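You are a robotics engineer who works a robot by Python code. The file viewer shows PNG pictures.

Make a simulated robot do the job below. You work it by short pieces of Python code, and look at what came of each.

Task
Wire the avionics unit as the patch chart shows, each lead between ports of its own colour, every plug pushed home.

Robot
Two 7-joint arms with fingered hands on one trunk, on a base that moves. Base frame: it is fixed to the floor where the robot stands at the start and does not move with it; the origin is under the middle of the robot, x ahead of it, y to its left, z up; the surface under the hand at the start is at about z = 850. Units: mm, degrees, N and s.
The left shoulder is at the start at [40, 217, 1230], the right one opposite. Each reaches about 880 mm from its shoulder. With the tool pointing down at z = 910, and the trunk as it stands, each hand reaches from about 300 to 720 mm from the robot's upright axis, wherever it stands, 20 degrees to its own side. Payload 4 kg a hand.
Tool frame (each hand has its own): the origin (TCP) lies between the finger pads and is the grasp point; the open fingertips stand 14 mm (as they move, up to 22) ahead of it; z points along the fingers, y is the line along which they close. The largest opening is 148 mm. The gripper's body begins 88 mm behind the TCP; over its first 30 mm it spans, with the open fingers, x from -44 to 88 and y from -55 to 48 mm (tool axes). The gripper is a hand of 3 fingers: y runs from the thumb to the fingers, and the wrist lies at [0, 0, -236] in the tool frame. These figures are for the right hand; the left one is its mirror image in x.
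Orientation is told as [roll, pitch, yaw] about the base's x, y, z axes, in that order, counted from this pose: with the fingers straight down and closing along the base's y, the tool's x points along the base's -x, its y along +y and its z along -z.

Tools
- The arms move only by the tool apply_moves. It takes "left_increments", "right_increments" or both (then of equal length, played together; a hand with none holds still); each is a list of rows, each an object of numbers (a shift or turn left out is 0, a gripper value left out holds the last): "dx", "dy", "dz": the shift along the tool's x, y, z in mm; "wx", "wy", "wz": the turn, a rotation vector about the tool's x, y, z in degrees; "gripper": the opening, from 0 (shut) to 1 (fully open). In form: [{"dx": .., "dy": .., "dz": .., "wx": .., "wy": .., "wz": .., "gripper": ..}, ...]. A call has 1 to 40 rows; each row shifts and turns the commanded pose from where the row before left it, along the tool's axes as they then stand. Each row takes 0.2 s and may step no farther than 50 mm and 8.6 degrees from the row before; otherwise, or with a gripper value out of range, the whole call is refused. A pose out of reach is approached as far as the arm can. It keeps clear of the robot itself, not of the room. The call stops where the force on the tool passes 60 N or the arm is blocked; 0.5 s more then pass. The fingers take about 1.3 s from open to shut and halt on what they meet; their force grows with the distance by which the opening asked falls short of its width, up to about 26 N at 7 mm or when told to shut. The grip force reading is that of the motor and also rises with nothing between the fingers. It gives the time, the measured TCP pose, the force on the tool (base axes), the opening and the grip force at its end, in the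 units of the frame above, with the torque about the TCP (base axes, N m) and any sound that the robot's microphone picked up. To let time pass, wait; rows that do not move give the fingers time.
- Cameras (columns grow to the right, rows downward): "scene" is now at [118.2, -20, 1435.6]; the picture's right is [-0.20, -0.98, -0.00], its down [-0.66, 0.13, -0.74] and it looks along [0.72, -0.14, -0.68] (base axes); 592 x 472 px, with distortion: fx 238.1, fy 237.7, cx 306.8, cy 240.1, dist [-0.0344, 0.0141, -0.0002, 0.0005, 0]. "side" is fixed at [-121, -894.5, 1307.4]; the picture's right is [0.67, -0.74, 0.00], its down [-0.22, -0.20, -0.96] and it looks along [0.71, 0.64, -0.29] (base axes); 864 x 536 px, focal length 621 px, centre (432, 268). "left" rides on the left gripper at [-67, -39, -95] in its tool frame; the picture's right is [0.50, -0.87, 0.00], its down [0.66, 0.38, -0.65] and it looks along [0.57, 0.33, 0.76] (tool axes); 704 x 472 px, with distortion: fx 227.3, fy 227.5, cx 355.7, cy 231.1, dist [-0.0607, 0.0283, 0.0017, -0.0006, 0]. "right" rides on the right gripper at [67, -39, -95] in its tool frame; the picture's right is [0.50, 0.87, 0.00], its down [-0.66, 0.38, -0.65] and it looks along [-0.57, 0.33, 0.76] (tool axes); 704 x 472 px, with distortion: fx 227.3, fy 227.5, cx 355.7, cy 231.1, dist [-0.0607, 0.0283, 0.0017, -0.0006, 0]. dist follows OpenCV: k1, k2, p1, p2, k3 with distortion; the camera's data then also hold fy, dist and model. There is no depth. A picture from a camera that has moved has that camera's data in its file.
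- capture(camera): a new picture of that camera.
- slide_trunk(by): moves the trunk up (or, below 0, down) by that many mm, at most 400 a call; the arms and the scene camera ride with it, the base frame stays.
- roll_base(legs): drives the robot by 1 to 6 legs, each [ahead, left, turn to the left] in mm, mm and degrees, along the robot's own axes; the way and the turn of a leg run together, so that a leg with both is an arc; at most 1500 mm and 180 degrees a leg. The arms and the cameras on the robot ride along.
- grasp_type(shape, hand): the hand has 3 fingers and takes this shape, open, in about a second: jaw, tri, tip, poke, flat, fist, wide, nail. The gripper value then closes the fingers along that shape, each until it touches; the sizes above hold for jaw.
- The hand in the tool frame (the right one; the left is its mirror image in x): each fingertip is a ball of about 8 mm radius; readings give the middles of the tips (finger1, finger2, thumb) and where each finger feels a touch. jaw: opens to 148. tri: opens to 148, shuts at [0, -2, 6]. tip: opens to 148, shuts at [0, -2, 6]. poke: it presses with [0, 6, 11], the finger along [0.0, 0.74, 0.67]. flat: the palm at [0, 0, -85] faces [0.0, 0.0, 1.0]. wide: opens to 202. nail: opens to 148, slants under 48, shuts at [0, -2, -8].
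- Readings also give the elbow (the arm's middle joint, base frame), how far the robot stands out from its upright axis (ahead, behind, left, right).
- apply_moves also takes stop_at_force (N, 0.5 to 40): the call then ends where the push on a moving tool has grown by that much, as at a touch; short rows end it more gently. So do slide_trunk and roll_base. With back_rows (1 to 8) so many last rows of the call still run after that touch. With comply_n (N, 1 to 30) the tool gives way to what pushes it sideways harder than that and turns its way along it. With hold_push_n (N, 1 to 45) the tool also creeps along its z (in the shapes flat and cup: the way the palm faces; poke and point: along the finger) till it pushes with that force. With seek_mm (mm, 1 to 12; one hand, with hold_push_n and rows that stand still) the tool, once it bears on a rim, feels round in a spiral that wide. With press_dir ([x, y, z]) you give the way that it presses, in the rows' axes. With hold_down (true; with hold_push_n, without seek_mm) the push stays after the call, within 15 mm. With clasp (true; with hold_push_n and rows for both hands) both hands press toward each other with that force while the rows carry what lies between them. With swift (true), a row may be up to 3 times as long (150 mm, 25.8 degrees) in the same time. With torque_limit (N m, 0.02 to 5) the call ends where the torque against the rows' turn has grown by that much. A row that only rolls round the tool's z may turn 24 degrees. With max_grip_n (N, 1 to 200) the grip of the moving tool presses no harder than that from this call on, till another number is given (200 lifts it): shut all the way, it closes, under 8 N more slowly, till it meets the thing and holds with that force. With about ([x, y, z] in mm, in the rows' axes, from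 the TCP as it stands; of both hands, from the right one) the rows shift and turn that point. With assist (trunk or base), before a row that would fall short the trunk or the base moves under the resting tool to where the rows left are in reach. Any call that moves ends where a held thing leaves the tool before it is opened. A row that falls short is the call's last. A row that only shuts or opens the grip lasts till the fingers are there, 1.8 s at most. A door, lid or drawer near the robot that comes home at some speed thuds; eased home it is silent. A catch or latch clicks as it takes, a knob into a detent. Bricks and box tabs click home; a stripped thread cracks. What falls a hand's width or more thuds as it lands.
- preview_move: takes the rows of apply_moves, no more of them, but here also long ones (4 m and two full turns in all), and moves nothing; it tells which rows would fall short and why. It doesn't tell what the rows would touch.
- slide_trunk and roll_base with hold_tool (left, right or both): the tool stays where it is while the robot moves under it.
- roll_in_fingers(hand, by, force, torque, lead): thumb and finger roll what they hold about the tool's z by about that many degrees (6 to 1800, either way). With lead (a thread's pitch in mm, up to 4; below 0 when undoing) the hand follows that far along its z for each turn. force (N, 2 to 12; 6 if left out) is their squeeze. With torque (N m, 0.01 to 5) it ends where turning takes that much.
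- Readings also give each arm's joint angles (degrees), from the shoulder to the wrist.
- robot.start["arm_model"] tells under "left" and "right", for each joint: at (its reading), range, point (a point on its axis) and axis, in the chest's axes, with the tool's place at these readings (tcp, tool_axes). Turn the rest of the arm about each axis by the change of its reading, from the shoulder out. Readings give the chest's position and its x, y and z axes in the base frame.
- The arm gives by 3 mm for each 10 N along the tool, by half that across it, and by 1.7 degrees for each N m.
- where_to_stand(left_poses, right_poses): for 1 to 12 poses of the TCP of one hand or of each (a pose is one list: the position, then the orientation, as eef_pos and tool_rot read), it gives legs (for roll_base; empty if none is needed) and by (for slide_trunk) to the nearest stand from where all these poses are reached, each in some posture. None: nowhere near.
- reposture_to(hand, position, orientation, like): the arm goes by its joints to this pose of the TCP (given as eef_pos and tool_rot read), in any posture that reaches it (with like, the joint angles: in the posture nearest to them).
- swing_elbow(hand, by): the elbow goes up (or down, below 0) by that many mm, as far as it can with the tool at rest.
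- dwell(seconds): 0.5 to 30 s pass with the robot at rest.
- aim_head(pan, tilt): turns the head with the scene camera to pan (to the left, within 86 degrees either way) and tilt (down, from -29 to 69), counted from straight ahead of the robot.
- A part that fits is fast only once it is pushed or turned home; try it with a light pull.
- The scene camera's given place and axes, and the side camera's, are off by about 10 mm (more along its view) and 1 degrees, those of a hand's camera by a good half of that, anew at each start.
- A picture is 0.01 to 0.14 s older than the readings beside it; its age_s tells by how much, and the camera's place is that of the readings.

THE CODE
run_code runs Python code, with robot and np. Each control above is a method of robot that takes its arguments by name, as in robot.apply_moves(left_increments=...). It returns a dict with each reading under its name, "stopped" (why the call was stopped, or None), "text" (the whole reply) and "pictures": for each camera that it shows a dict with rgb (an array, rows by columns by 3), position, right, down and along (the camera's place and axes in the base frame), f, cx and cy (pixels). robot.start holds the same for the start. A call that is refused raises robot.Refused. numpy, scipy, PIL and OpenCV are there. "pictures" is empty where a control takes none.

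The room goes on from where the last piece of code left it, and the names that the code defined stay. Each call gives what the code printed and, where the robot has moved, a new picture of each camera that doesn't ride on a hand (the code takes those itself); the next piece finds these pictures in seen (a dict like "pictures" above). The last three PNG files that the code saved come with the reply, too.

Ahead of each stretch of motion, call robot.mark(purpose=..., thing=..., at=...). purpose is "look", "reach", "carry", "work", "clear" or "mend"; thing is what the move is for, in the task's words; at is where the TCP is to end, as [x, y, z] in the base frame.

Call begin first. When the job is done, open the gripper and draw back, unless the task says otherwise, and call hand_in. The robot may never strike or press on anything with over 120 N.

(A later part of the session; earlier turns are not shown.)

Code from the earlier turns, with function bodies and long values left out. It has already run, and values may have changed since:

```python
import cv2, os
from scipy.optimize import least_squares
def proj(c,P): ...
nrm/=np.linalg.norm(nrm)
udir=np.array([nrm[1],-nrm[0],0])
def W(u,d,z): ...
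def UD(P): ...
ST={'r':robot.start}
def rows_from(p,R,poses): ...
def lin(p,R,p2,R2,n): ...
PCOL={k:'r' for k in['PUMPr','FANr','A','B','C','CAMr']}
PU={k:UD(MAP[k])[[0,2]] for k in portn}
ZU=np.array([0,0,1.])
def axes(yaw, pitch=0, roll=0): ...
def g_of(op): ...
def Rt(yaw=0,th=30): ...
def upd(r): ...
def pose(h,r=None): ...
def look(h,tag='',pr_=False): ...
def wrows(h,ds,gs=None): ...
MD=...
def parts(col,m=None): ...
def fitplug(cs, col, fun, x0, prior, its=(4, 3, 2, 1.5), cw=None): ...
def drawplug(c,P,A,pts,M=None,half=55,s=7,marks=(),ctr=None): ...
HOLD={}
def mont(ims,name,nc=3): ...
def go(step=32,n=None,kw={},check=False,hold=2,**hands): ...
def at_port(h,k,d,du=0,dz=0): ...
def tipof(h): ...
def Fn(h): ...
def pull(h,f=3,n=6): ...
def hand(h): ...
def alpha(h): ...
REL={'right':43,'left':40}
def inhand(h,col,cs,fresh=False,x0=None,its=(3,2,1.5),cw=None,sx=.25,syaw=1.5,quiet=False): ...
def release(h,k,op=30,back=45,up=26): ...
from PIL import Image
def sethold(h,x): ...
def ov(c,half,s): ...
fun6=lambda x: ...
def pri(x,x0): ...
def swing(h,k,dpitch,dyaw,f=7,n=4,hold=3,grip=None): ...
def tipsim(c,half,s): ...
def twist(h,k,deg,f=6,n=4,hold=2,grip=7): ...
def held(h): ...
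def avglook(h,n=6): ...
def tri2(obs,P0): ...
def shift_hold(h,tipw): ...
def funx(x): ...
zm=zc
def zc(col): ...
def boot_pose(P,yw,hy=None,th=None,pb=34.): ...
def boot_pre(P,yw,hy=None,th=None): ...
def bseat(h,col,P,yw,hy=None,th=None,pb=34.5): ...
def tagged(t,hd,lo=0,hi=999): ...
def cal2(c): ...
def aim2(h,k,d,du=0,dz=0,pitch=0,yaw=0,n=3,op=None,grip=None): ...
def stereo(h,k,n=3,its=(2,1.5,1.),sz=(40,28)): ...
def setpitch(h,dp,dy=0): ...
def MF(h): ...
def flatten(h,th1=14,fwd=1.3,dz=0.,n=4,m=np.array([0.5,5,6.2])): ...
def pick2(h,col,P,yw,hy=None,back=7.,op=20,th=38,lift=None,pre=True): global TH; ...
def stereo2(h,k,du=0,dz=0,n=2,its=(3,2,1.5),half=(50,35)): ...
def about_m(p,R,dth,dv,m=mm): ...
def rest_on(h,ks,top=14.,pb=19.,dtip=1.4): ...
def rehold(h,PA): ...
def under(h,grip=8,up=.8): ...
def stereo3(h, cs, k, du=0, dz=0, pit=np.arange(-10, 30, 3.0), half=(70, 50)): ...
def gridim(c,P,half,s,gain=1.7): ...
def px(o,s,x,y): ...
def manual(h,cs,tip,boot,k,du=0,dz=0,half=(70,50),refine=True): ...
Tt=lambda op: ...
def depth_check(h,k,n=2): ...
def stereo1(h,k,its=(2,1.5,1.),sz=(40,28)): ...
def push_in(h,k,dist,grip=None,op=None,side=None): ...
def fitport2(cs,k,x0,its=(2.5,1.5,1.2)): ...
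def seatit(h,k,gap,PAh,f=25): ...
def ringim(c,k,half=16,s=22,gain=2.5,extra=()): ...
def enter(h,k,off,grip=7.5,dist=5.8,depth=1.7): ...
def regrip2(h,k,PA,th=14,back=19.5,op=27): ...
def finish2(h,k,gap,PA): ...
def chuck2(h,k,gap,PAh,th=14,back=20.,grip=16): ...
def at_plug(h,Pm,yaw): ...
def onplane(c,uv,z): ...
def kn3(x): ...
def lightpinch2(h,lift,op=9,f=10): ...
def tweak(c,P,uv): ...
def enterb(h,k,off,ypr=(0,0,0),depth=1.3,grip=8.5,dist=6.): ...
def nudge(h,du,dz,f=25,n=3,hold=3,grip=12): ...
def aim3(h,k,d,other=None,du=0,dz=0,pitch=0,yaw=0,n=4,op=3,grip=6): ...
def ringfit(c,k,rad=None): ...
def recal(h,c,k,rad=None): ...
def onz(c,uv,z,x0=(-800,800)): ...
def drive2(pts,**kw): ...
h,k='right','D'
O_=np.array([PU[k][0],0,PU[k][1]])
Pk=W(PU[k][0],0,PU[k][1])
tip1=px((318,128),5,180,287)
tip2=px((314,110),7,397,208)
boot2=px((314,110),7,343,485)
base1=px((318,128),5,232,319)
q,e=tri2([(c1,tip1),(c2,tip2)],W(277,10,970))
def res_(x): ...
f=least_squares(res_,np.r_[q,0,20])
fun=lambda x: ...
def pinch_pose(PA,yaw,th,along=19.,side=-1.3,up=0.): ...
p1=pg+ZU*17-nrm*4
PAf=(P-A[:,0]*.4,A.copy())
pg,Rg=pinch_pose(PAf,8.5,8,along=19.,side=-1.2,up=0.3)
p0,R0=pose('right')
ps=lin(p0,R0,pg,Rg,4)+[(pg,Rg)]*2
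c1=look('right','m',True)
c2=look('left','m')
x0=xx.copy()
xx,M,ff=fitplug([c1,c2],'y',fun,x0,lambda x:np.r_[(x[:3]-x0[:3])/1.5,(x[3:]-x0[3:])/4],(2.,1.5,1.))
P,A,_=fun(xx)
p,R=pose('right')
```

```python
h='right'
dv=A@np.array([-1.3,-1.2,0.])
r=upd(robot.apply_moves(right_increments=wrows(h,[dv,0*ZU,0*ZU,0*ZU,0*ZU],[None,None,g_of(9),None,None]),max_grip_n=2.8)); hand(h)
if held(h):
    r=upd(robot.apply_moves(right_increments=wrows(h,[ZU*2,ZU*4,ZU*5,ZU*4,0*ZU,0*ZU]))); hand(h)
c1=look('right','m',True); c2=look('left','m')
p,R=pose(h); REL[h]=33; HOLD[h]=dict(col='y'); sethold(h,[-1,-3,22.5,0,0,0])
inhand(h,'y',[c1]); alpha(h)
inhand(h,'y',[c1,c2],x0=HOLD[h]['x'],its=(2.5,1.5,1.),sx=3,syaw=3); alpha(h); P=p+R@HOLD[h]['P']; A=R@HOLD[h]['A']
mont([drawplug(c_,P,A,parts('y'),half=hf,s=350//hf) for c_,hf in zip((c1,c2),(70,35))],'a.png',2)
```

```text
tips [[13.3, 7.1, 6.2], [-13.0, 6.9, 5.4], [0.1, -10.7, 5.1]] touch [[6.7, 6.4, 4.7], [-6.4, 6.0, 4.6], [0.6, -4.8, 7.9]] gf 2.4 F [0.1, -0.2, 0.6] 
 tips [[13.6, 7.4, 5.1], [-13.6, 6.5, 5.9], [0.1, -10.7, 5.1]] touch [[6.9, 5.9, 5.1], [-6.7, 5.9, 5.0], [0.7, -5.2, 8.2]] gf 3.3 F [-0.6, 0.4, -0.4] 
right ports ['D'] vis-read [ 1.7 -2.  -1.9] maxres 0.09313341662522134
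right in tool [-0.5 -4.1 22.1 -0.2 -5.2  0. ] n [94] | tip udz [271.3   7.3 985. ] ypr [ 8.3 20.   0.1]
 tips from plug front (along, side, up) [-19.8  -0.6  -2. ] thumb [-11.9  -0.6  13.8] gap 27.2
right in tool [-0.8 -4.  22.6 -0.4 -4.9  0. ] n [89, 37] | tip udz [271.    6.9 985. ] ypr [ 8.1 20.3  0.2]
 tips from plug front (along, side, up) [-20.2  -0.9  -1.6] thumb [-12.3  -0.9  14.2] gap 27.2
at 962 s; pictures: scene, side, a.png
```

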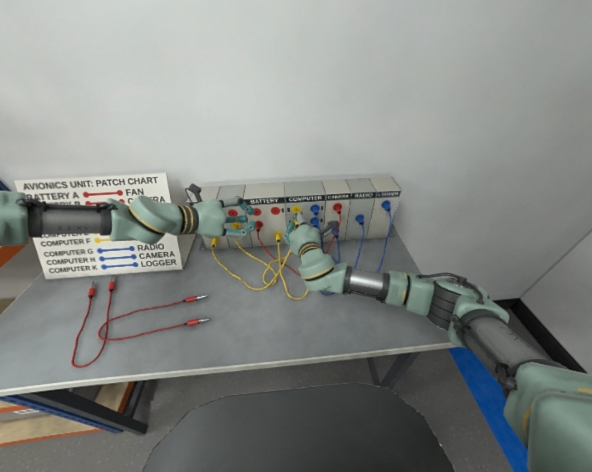

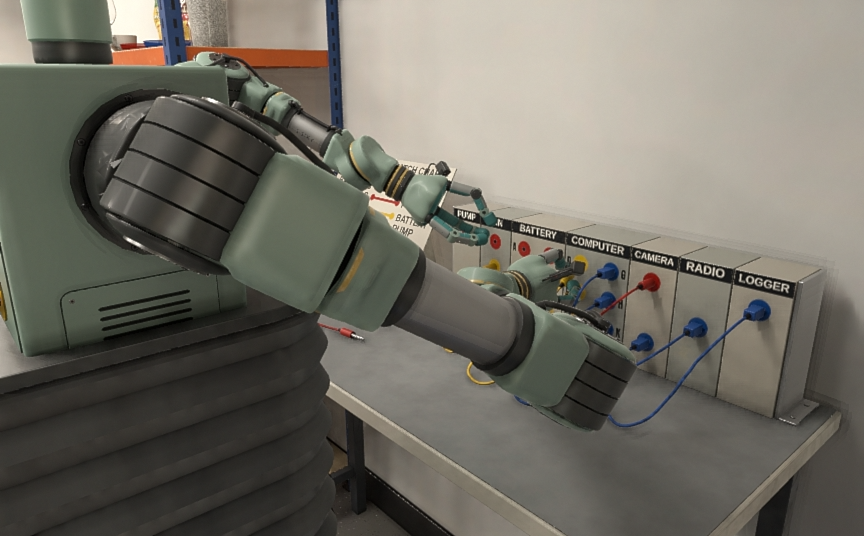

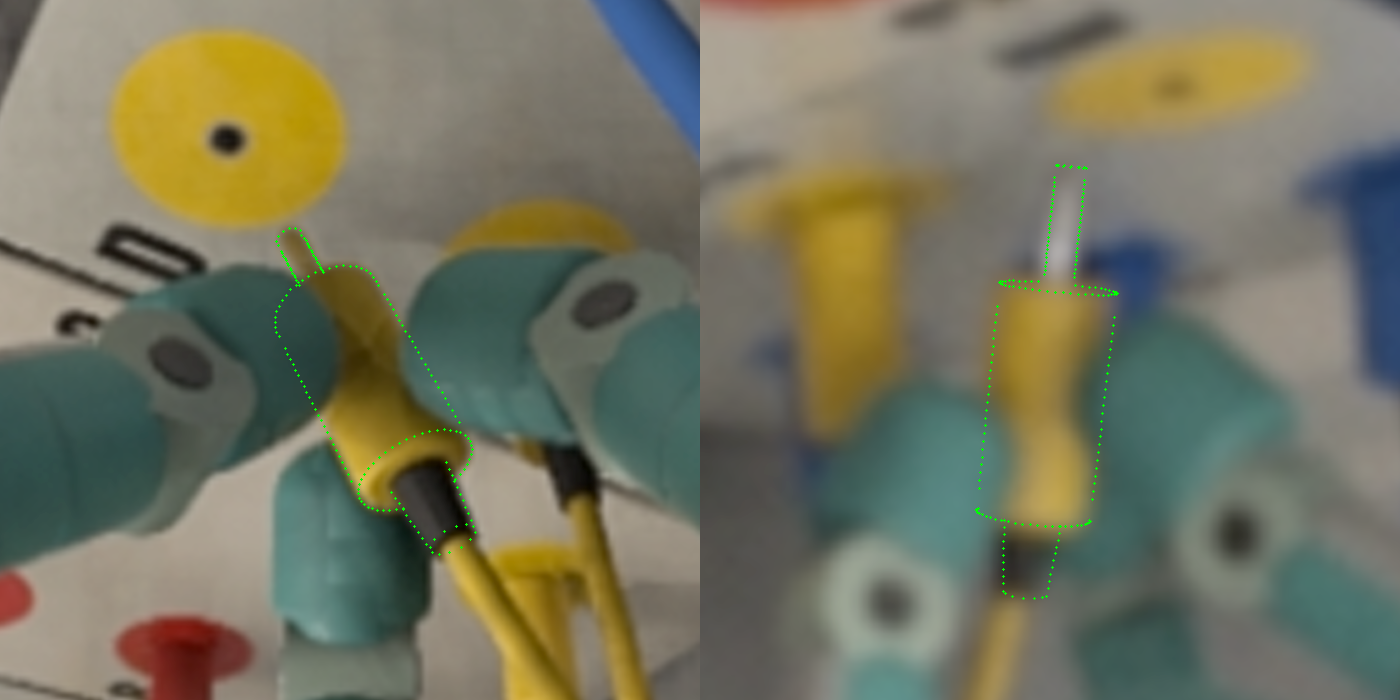

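```python
robot.mark(purpose='carry',thing='yellow plug to port D',at=list(at_port(h,k,4)[0]))
aim2(h,k,4.2,pitch=0,n=6,op=None,grip=None)
c1,c2=stereo1(h,k)
```

```text
tips [[13.6, 7.4, 5.1], [-13.6, 6.5, 5.9], [0.1, -10.7, 5.1]] touch [[6.9, 5.9, 5.3], [-6.9, 5.2, 4.8], [1.0, -4.6, 8.6]] gf 2.7 F [-0.8, 0.3, -0.7] 
right in tool [-0.6 -4.  22.9 -1.3 -4.5  0. ] n [74, 54] | tip udz [276.3   3.3 997.9] ypr [-1.1  0.6  0.1]
 tips from plug front (along, side, up) [-20.5  -1.1  -1.3] thumb [-12.4  -1.   14.4] gap 27.2
tip-port [-0.6  3.3  0.9] F [ 0.  -0.1 -0.1]
origin 325 164 scale 20
origin 377 117 scale 29
at 964 s; pictures: scene, side, a.png
```

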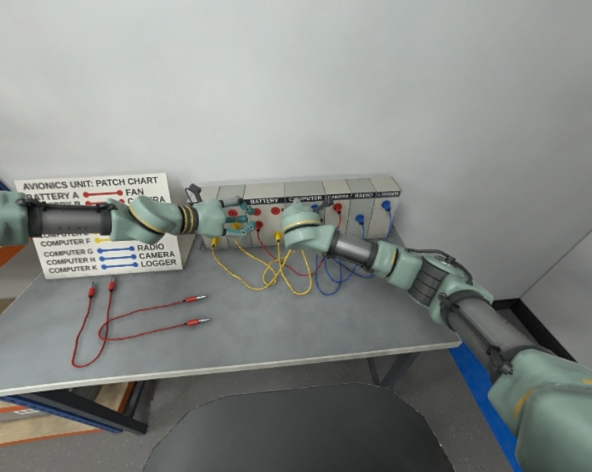

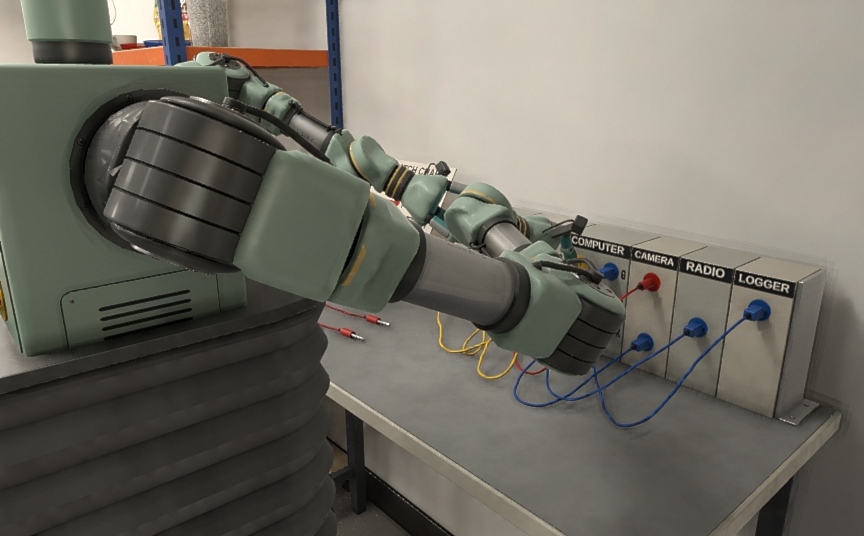

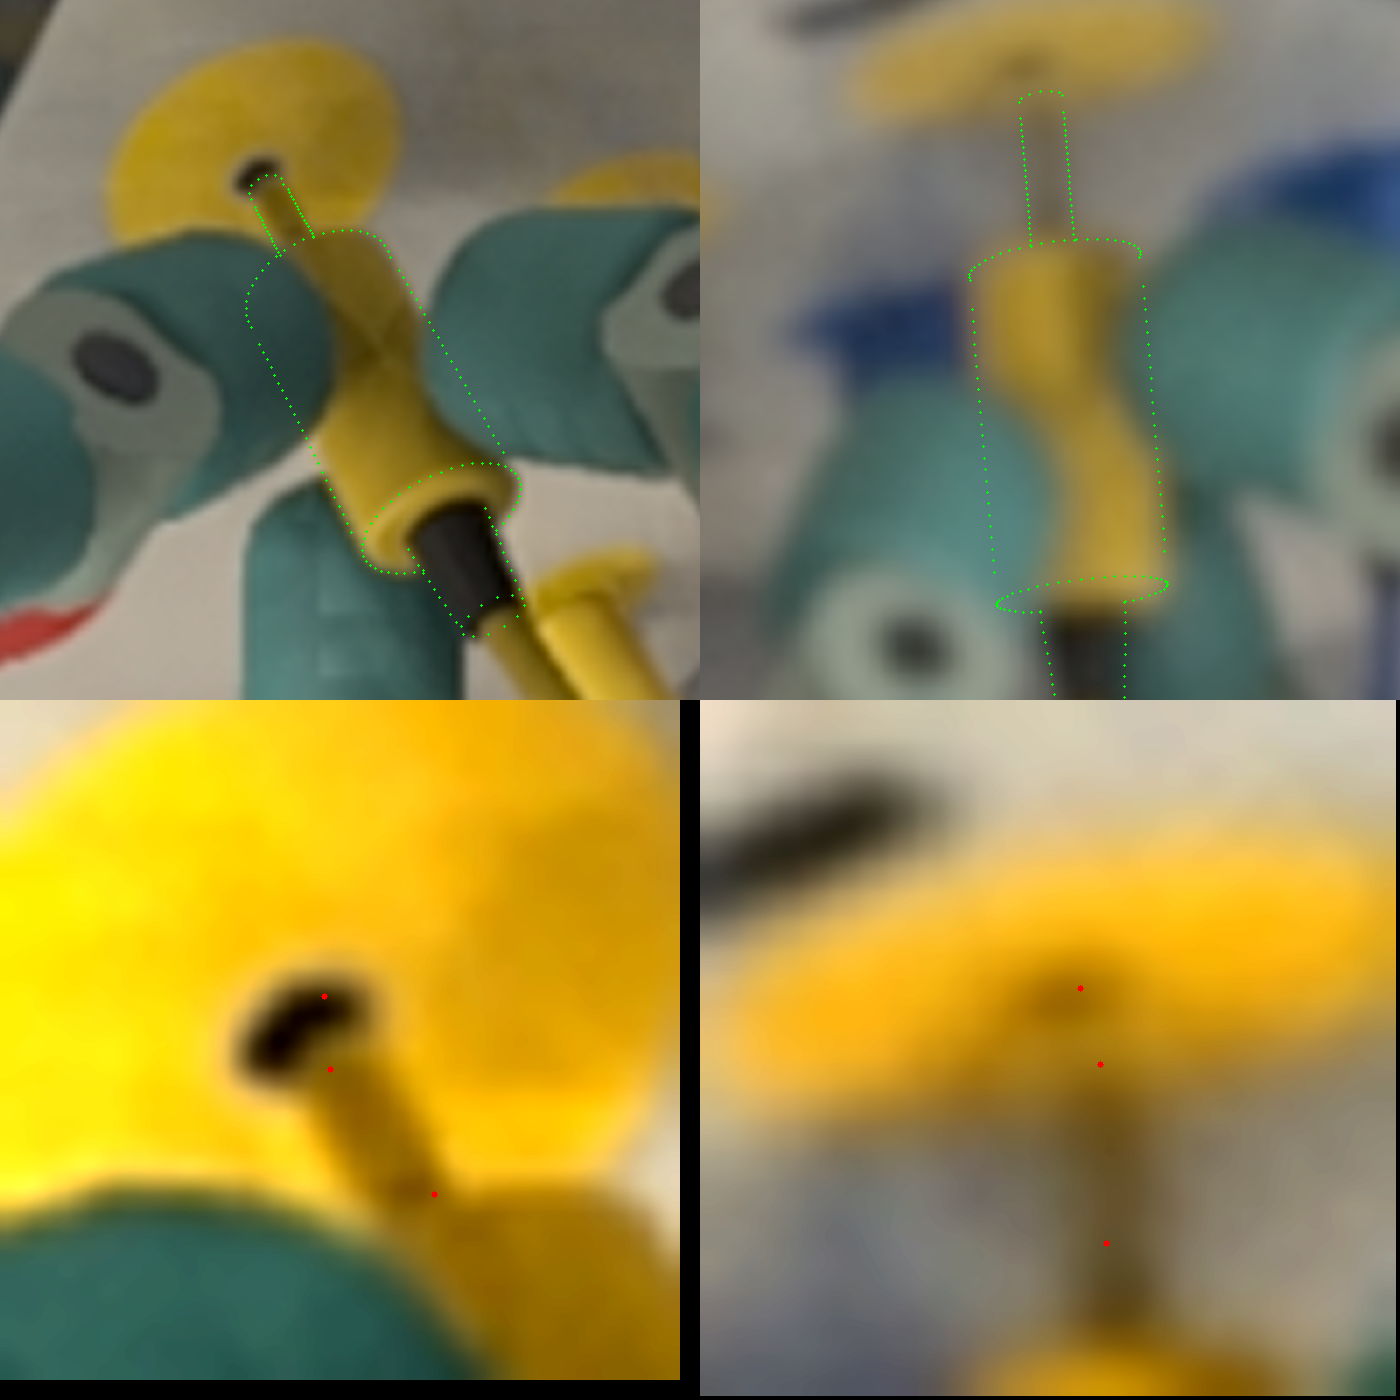

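```python
c1t=tweak(c1,Pk,px((325,164),20,307,333)); c2t=tweak(c2,Pk,px((377,117),29,364,297))
inhand(h,'y',[c1t,c2t],x0=HOLD[h]['x'],its=(1.5,1.),sx=3,syaw=4); off=UD(tipof(h))-O_; print(off)
def enter2(h,k,off,depth=1.7,dist=6.5,grip=7.,op=3):
    robot.mark(purpose='work',thing='plug into port '+k,at=list(at_port(h,k,-MD[PCOL[k]]['pl'])[0]))
    a=off[1]+depth
    r=upd(robot.apply_moves(**{h+'_increments':wrows(h,[-udir*off[0]-ZU*off[2],nrm*a*.35,nrm*a*.35,nrm*a*.3,0*ZU,0*ZU,0*ZU])})); F=MF(h); print('mouth F',F); hand(h)
    if F[1]>1.3 or r['stopped'] or not held(h): return False
    r=upd(robot.apply_moves(**{h+'_increments':wrows(h,[nrm*dist/4]*4+[0*ZU]*3,[g_of(op)]+[None]*6)},max_grip_n=grip)); print('pushed F',MF(h)); hand(h); return True
if np.hypot(off[0],off[2])<2.5:
    ok=enter2(h,k,off+[0.1,0.3,0.1]); print(ok)
    c1=look(h,'e'); c2=look('left','e')
    x,PA,ims=fitport2([c1,c2],k,[7.5 if ok else 13,0,1]); mont(ims,'a.png',2)
```

```text
right in tool [ 0.6 -4.1 23.2 -1.8 -4.5  0. ] n [72, 58] | tip udz [277.7   3.  997.8] ypr [-1.7  0.6  0.1]
[0.8 3.  0.9]
mouth F [-0.3  0.2 -0.5]
 tips [[12.4, 7.7, 6.3], [-13.4, 8.0, 5.3], [0.1, -10.7, 5.1]] touch [[7.1, 6.9, 4.9], [-6.2, 7.1, 5.2], [0.8, -4.5, 9.0]] gf 2.5 F [0.2, 0.0, -0.1] 
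pushed F [ 0.6  3.3 -0.1]
 tips [[12.6, 7.5, 6.0], [-11.5, 7.7, 4.6], [-0.3, -9.3, 3.6]] touch [[6.9, 7.1, 5.3], [-6.2, 6.6, 5.2], [1.6, -3.7, 7.2]] gf 7.2 F [-3.3, -0.1, 0.2] 
True
in port D gap,yaw,pitch,du,dz [ 7.8 -1.6  2.2 -0.3  0.1] n [72, 40] 14.2
at 967 s; pictures: scene, side, a.png
```

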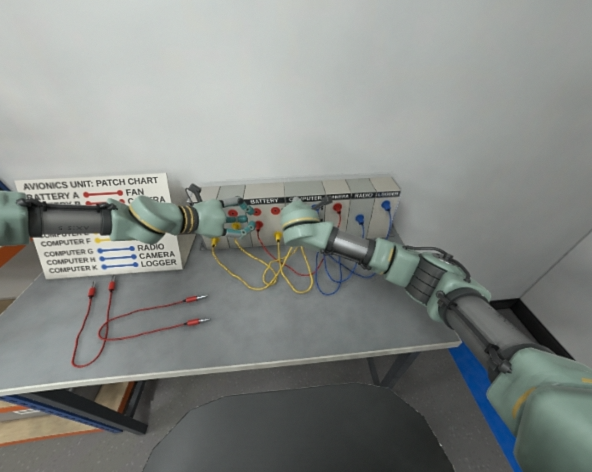

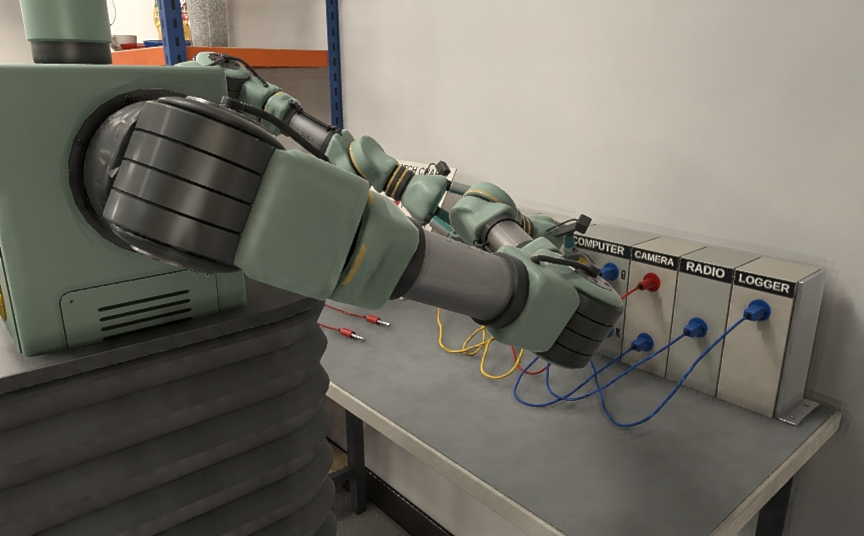

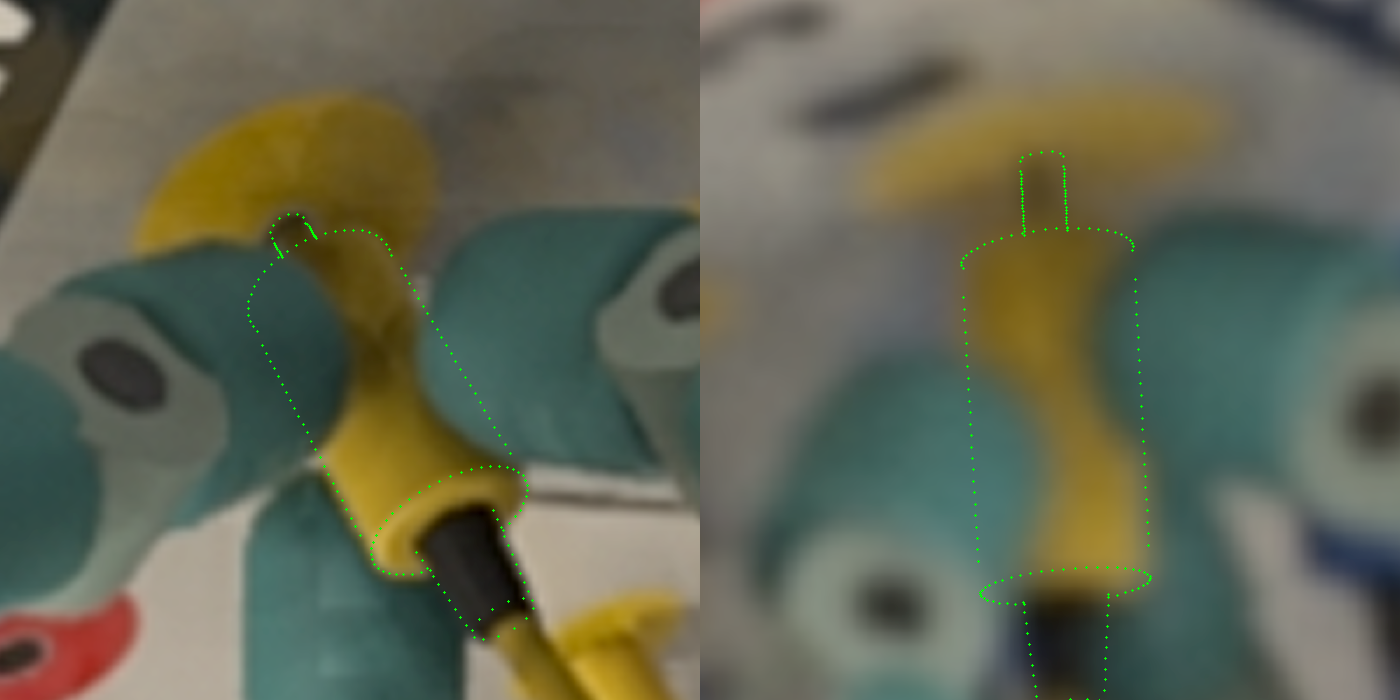

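```python
gap=7.8
x,PA2,im=regrip2(h,k,(Pk-nrm*gap-ZU*.5,axes(0,3))); hand(h)
tp=np.array(ST['r'][h+'_fingertips'])
if not ST['r'].get(h+'_touch') and tp[2,1]<-19.5 and abs(x[0]-gap)<3:
    ok=chuck2(h,k,gap,PA2); print(ok)
    if ok:
        sn=nudge(h,0,1.5,f=25,n=4,hold=4,grip=26); print(sn)
ca=look('left','e')
mont([im,drawplug(ca,Pk-nrm*1.5,axes(0),[parts('y')[0],parts('y')[2]],None,half=25,s=14,ctr=proj(ca,Pk-nrm*18)[0])],'a.png',2)
```

```text
regrip [] [-0.6  0.4  0.3] None
in port D gap,yaw,pitch,du,dz [ 9.   1.7 -0.8 -0.2  0.1] n 116
 chuck centre from plug front [-18.4   1.3  -1.8]
 tips [[17.8, 11.1, 6.0], [-17.9, 10.7, 5.6], [0.2, -21.1, 5.9]] touch None gf 0.0 F [-0.3, 0.6, 0.3] 
 tips [[10.4, 6.1, 4.3], [-11.2, 5.8, 4.7], [-0.1, -10.8, 4.5]] touch [[6.7, 4.4, 4.8], [-7.7, 3.6, 4.6], [0.6, -6.3, 5.8]] gf 15.6 F [2.4, -1.4, 0.4] 
F [ 0.5 -2.4  0.7]
True
nudge F [ 3.5 22.3  2.4] tip d -15.1 ['heard: snap']
 tips [[10.4, 6.1, 4.3], [-9.8, 7.2, 3.6], [0.2, -9.3, 4.1]] touch [[7.2, 4.9, 5.0], [-6.7, 5.0, 3.2], [0.0, -4.9, 5.5]] gf 25.3 F [-22.6, -0.8, 2.4] snap
True
at 973 s; pictures: scene, side, a.png
```

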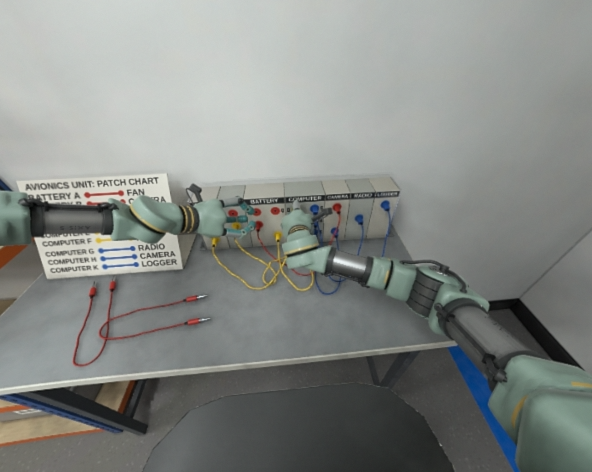

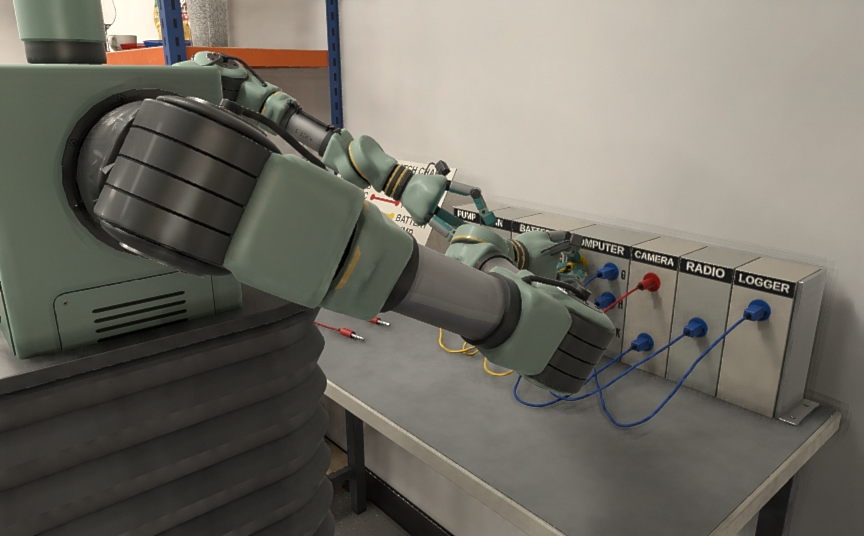

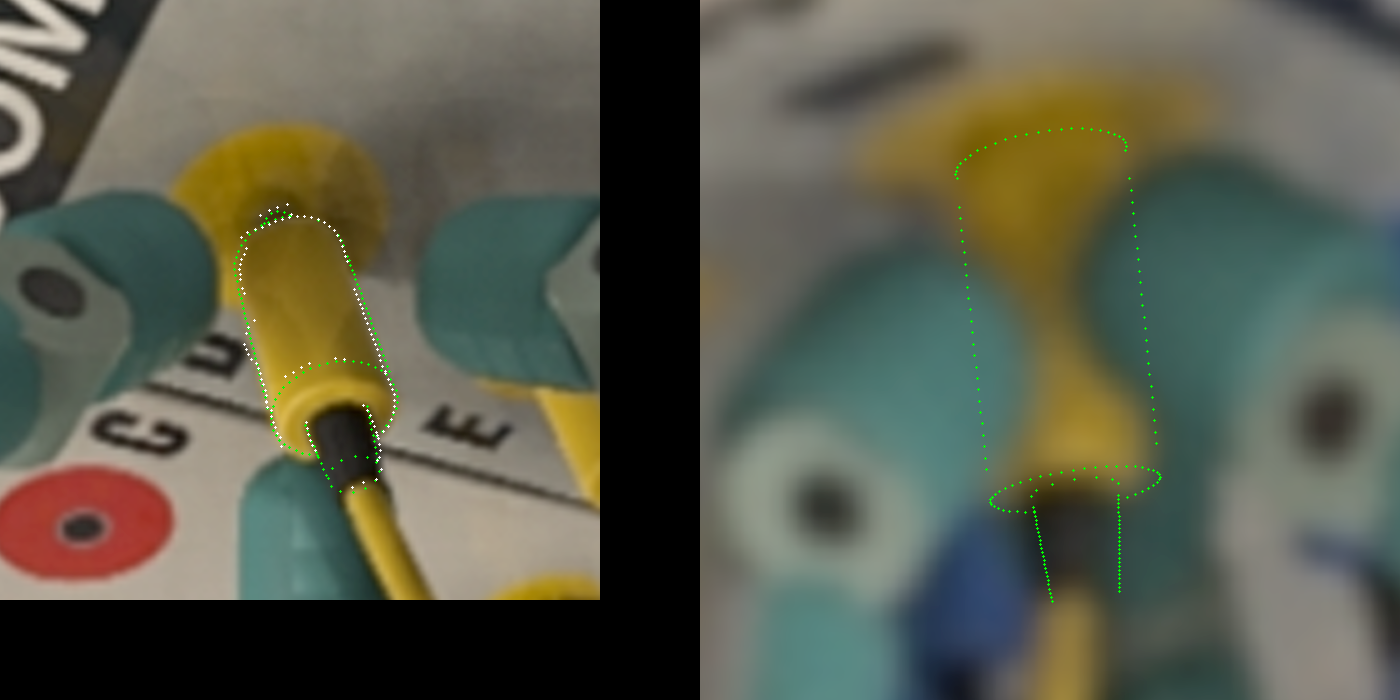

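```python
R=pose(h)[1]
r=upd(robot.apply_moves(right_increments=[dict(dx=0.) for _ in range(6)],hold_push_n=1,press_dir=[float(v) for v in R.T@nrm])); print(Fn(h),UD(tipof(h))[1])
cb=avglook('left',3)
ok=pull(h,3,5); print(UD(tipof(h))[1])
cc=avglook('left',3)
dp=lambda c_:drawplug(c_,Pk-nrm*1.5,axes(0),[parts('y')[0],parts('y')[2]],None,half=25,s=14,ctr=proj(c_,Pk-nrm*18)[0])
ims=[dp(ca),dp(cb),dp(cc)]
if ok:
    release(h,k); cd=avglook('left',3); ims.append(dp(cd))
mont(ims,'a.png',2)
```

```text
[1.3 0.5 1.5] -14.428029844967991
pull F [ 0.  -4.   0.6] went back 0.3 []
-14.142435796340608
in port D gap,yaw,pitch,du,dz [ 1.   0.4 -2.  -0.3  0.2] n 66
at 978 s; pictures: scene, side, a.png
```

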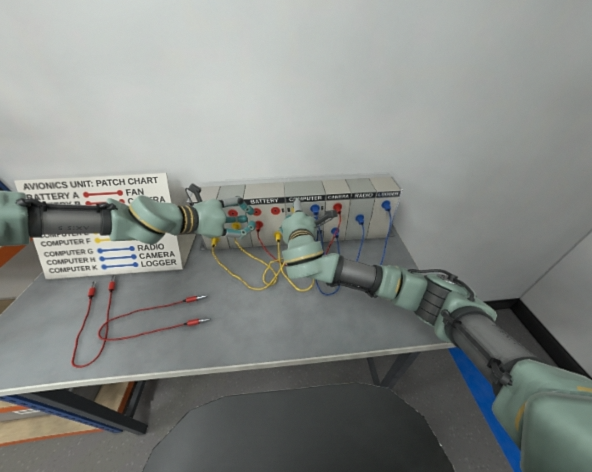

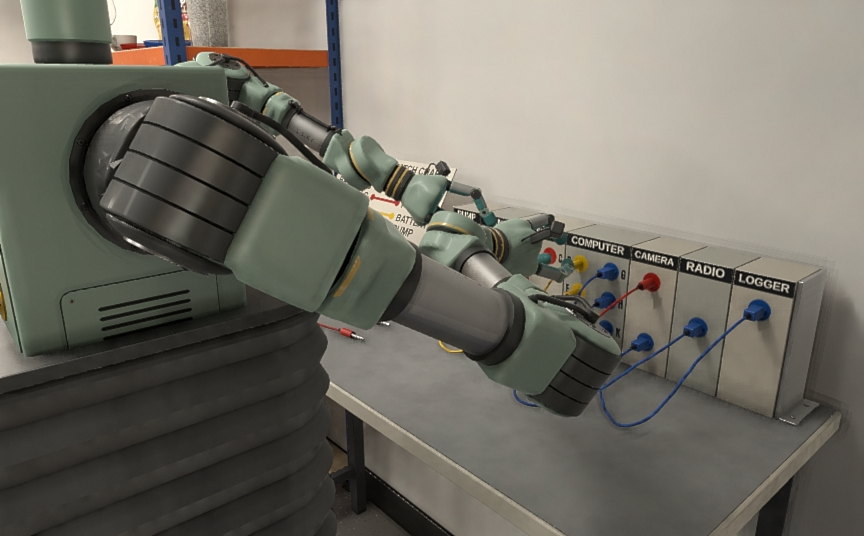

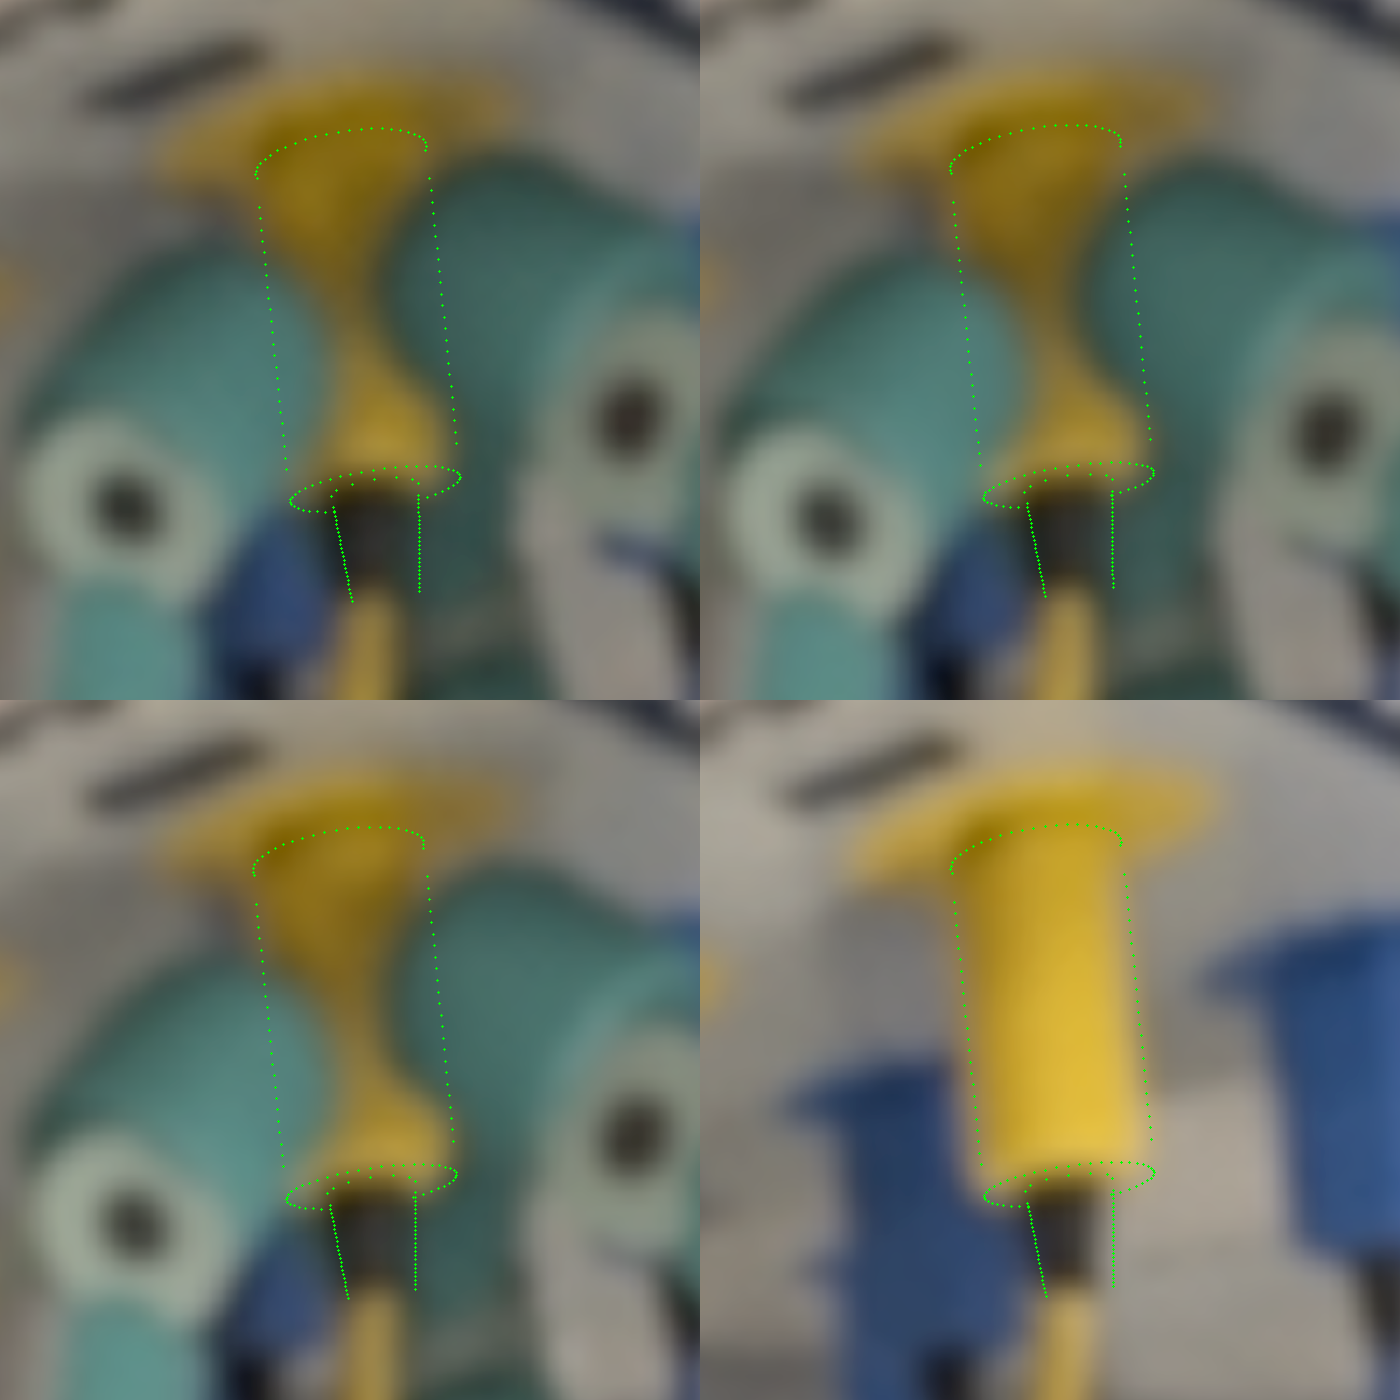

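```python
def gapim(c_,kk,g=1.1,mm=31):
    col=PCOL[kk]; Pq=W(PU[kk][0],0,PU[kk][1]); sc=np.linalg.norm(proj(c_,Pq-nrm*10)[0]-proj(c_,Pq-nrm*30)[0])/20; hf=int(max(14,round(mm*sc))); s=max(1,int(250//hf))
    im=drawplug(c_,Pq-nrm*g,axes(0),[parts(col)[0],parts(col)[2]],None,half=hf,s=s,ctr=proj(c_,Pq-nrm*18)[0]); ctr=proj(c_,Pq-nrm*18)[0]; x0,y0=int(ctr[0]-hf),int(ctr[1]-hf)
    for a in np.radians(np.arange(0,360,10)):
        q=proj(c_,Pq+14.8*(udir*np.cos(a)+ZU*np.sin(a)))[0]; cv2.circle(im,(int(round((q[0]-x0)*s)),int(round((q[1]-y0)*s))),1,(255,0,255),-1)
    im=cv2.resize(im,(500,500)); cv2.putText(im,kk,(8,28),0,.9,(255,255,255),2); return im
cd=avglook('left',8)
mont([gapim(cd,kk) for kk in ['D','E','F','BATy','FANy','B','G','H','CAMr']],'a.png',3)
```

```text
at 978 s; pictures: a.png
```

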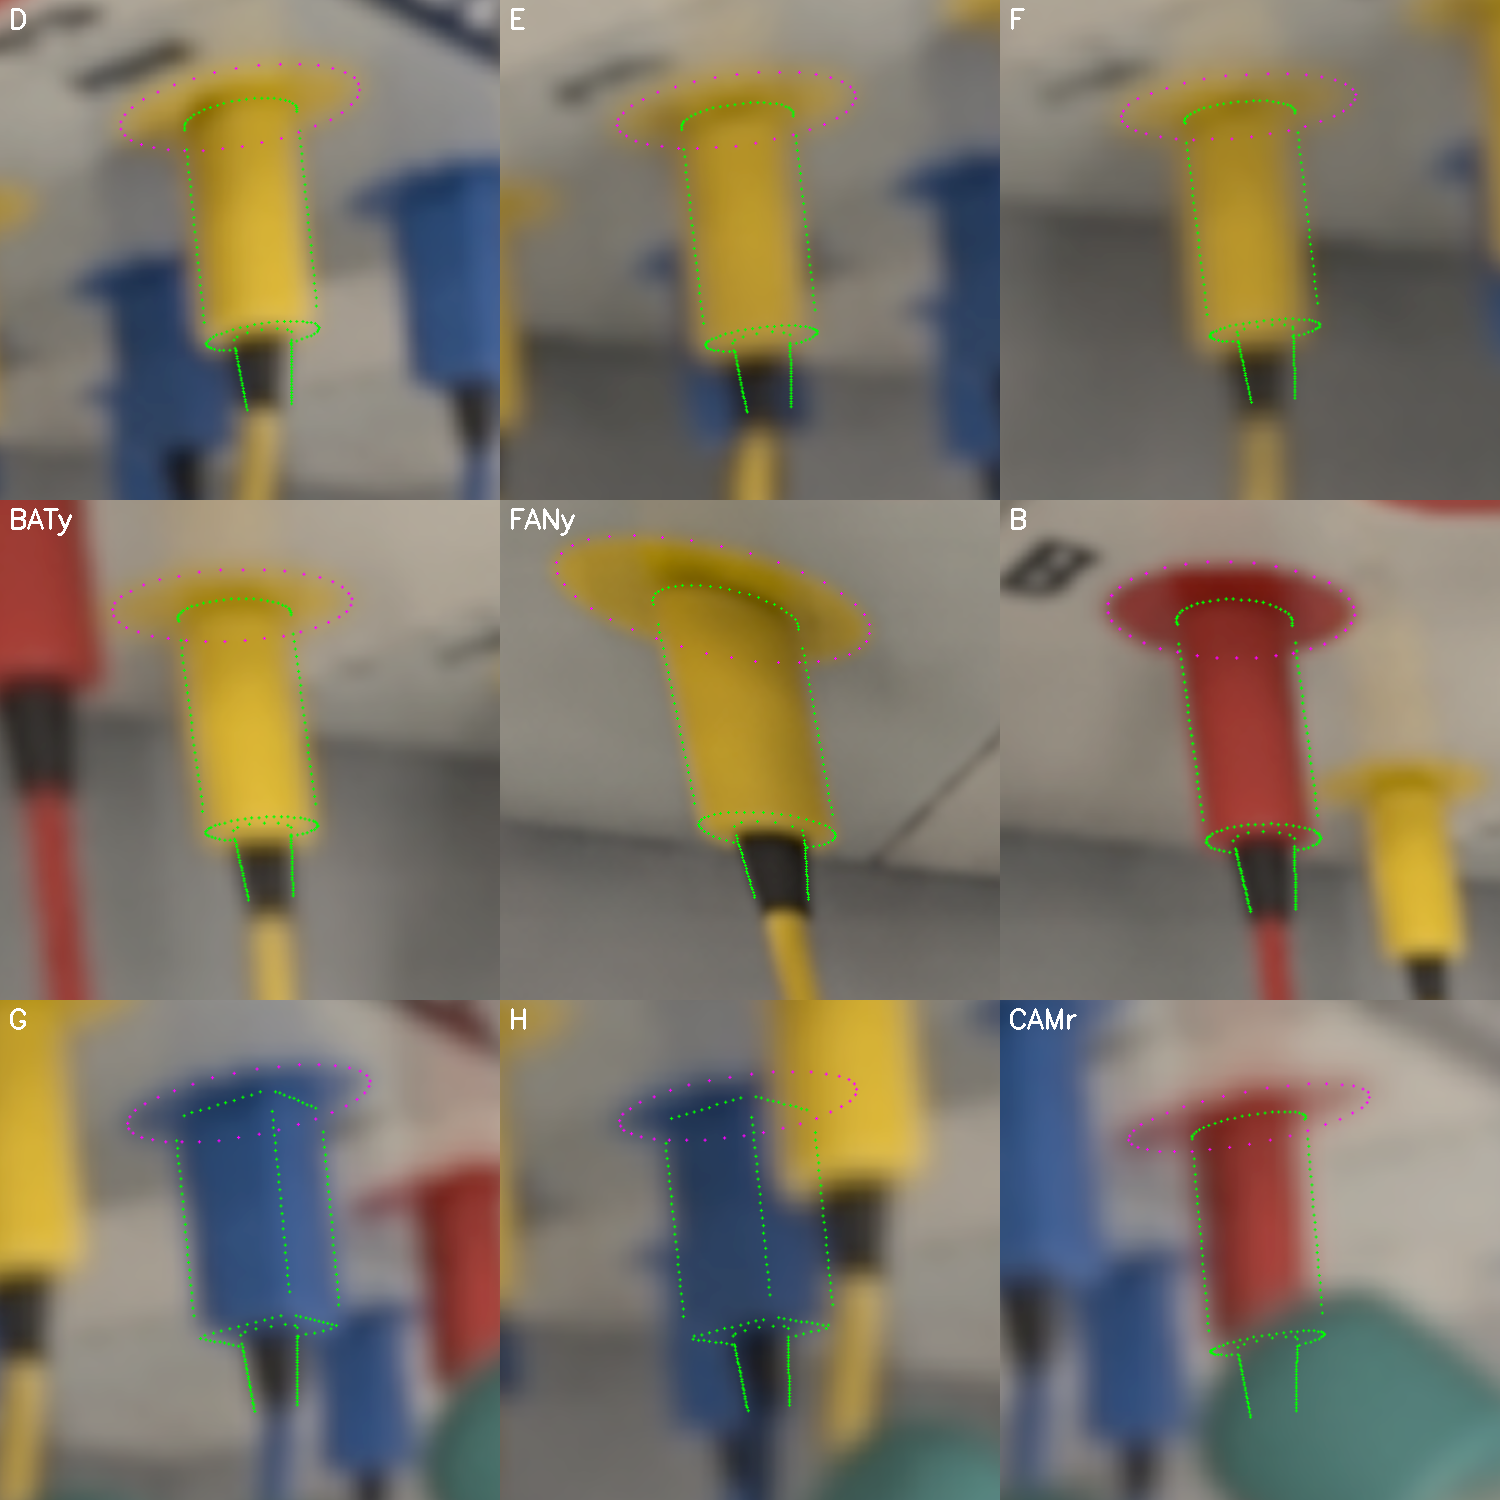

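```python
RC={'right':np.array([0.,1.,6.]),'left':np.array([1.5,1.,6.5])}; RU={'right':1.5,'left':3.}
def rp_pose(h,k,back=39.,th=12,du=0,dz=0):
    R=Rt(0,th); return W(PU[k][0]+du,back,PU[k][1]+RU[h]+dz)-R@RC[h],R
h,k='right','E'; Pk=W(PU[k][0],0,PU[k][1]); O_=np.array([PU[k][0],0,PU[k][1]])
c1=look(h,'e',True); print(UD(pose(h)[0]))
robot.mark(purpose='work',thing='yellow plug in E, pressed fully home',at=list(rp_pose(h,k,35)[0]))
r=go(step=16,check=True,right=dict(wp=[rp_pose(h,k,58,du=-11,dz=52),rp_pose(h,k,46,du=-11,dz=24),rp_pose(h,k,42,du=-3,dz=11)],op=22))
c1=look(h,'e',True); c2=look('left','e'); hand(h)
Image.fromarray(c1['rgb']).resize((1408,944),Image.BICUBIC).save('b.png'); mont([zm(c2,Pk-nrm*40,50,10,1.4)],'a.png')
```

```text
right ports ['PUMPr', 'FANr', 'A', 'C'] vis-read [ 0.9 -0.2 -1.6] maxres 0.08962584617779612
[ 276.9   69.  1027.5]
right ports [] vis-read [ 0.4 -0.4 -0.5] maxres None
 tips [[17.5, 9.9, 5.9], [-16.1, 9.8, 5.5], [0.3, -19.8, 5.3]] touch None gf 0.1 F [-0.7, 2.5, 1.9] 
origin 310 119 scale 10
at 981 s; pictures: scene, side, b.png, a.png
```

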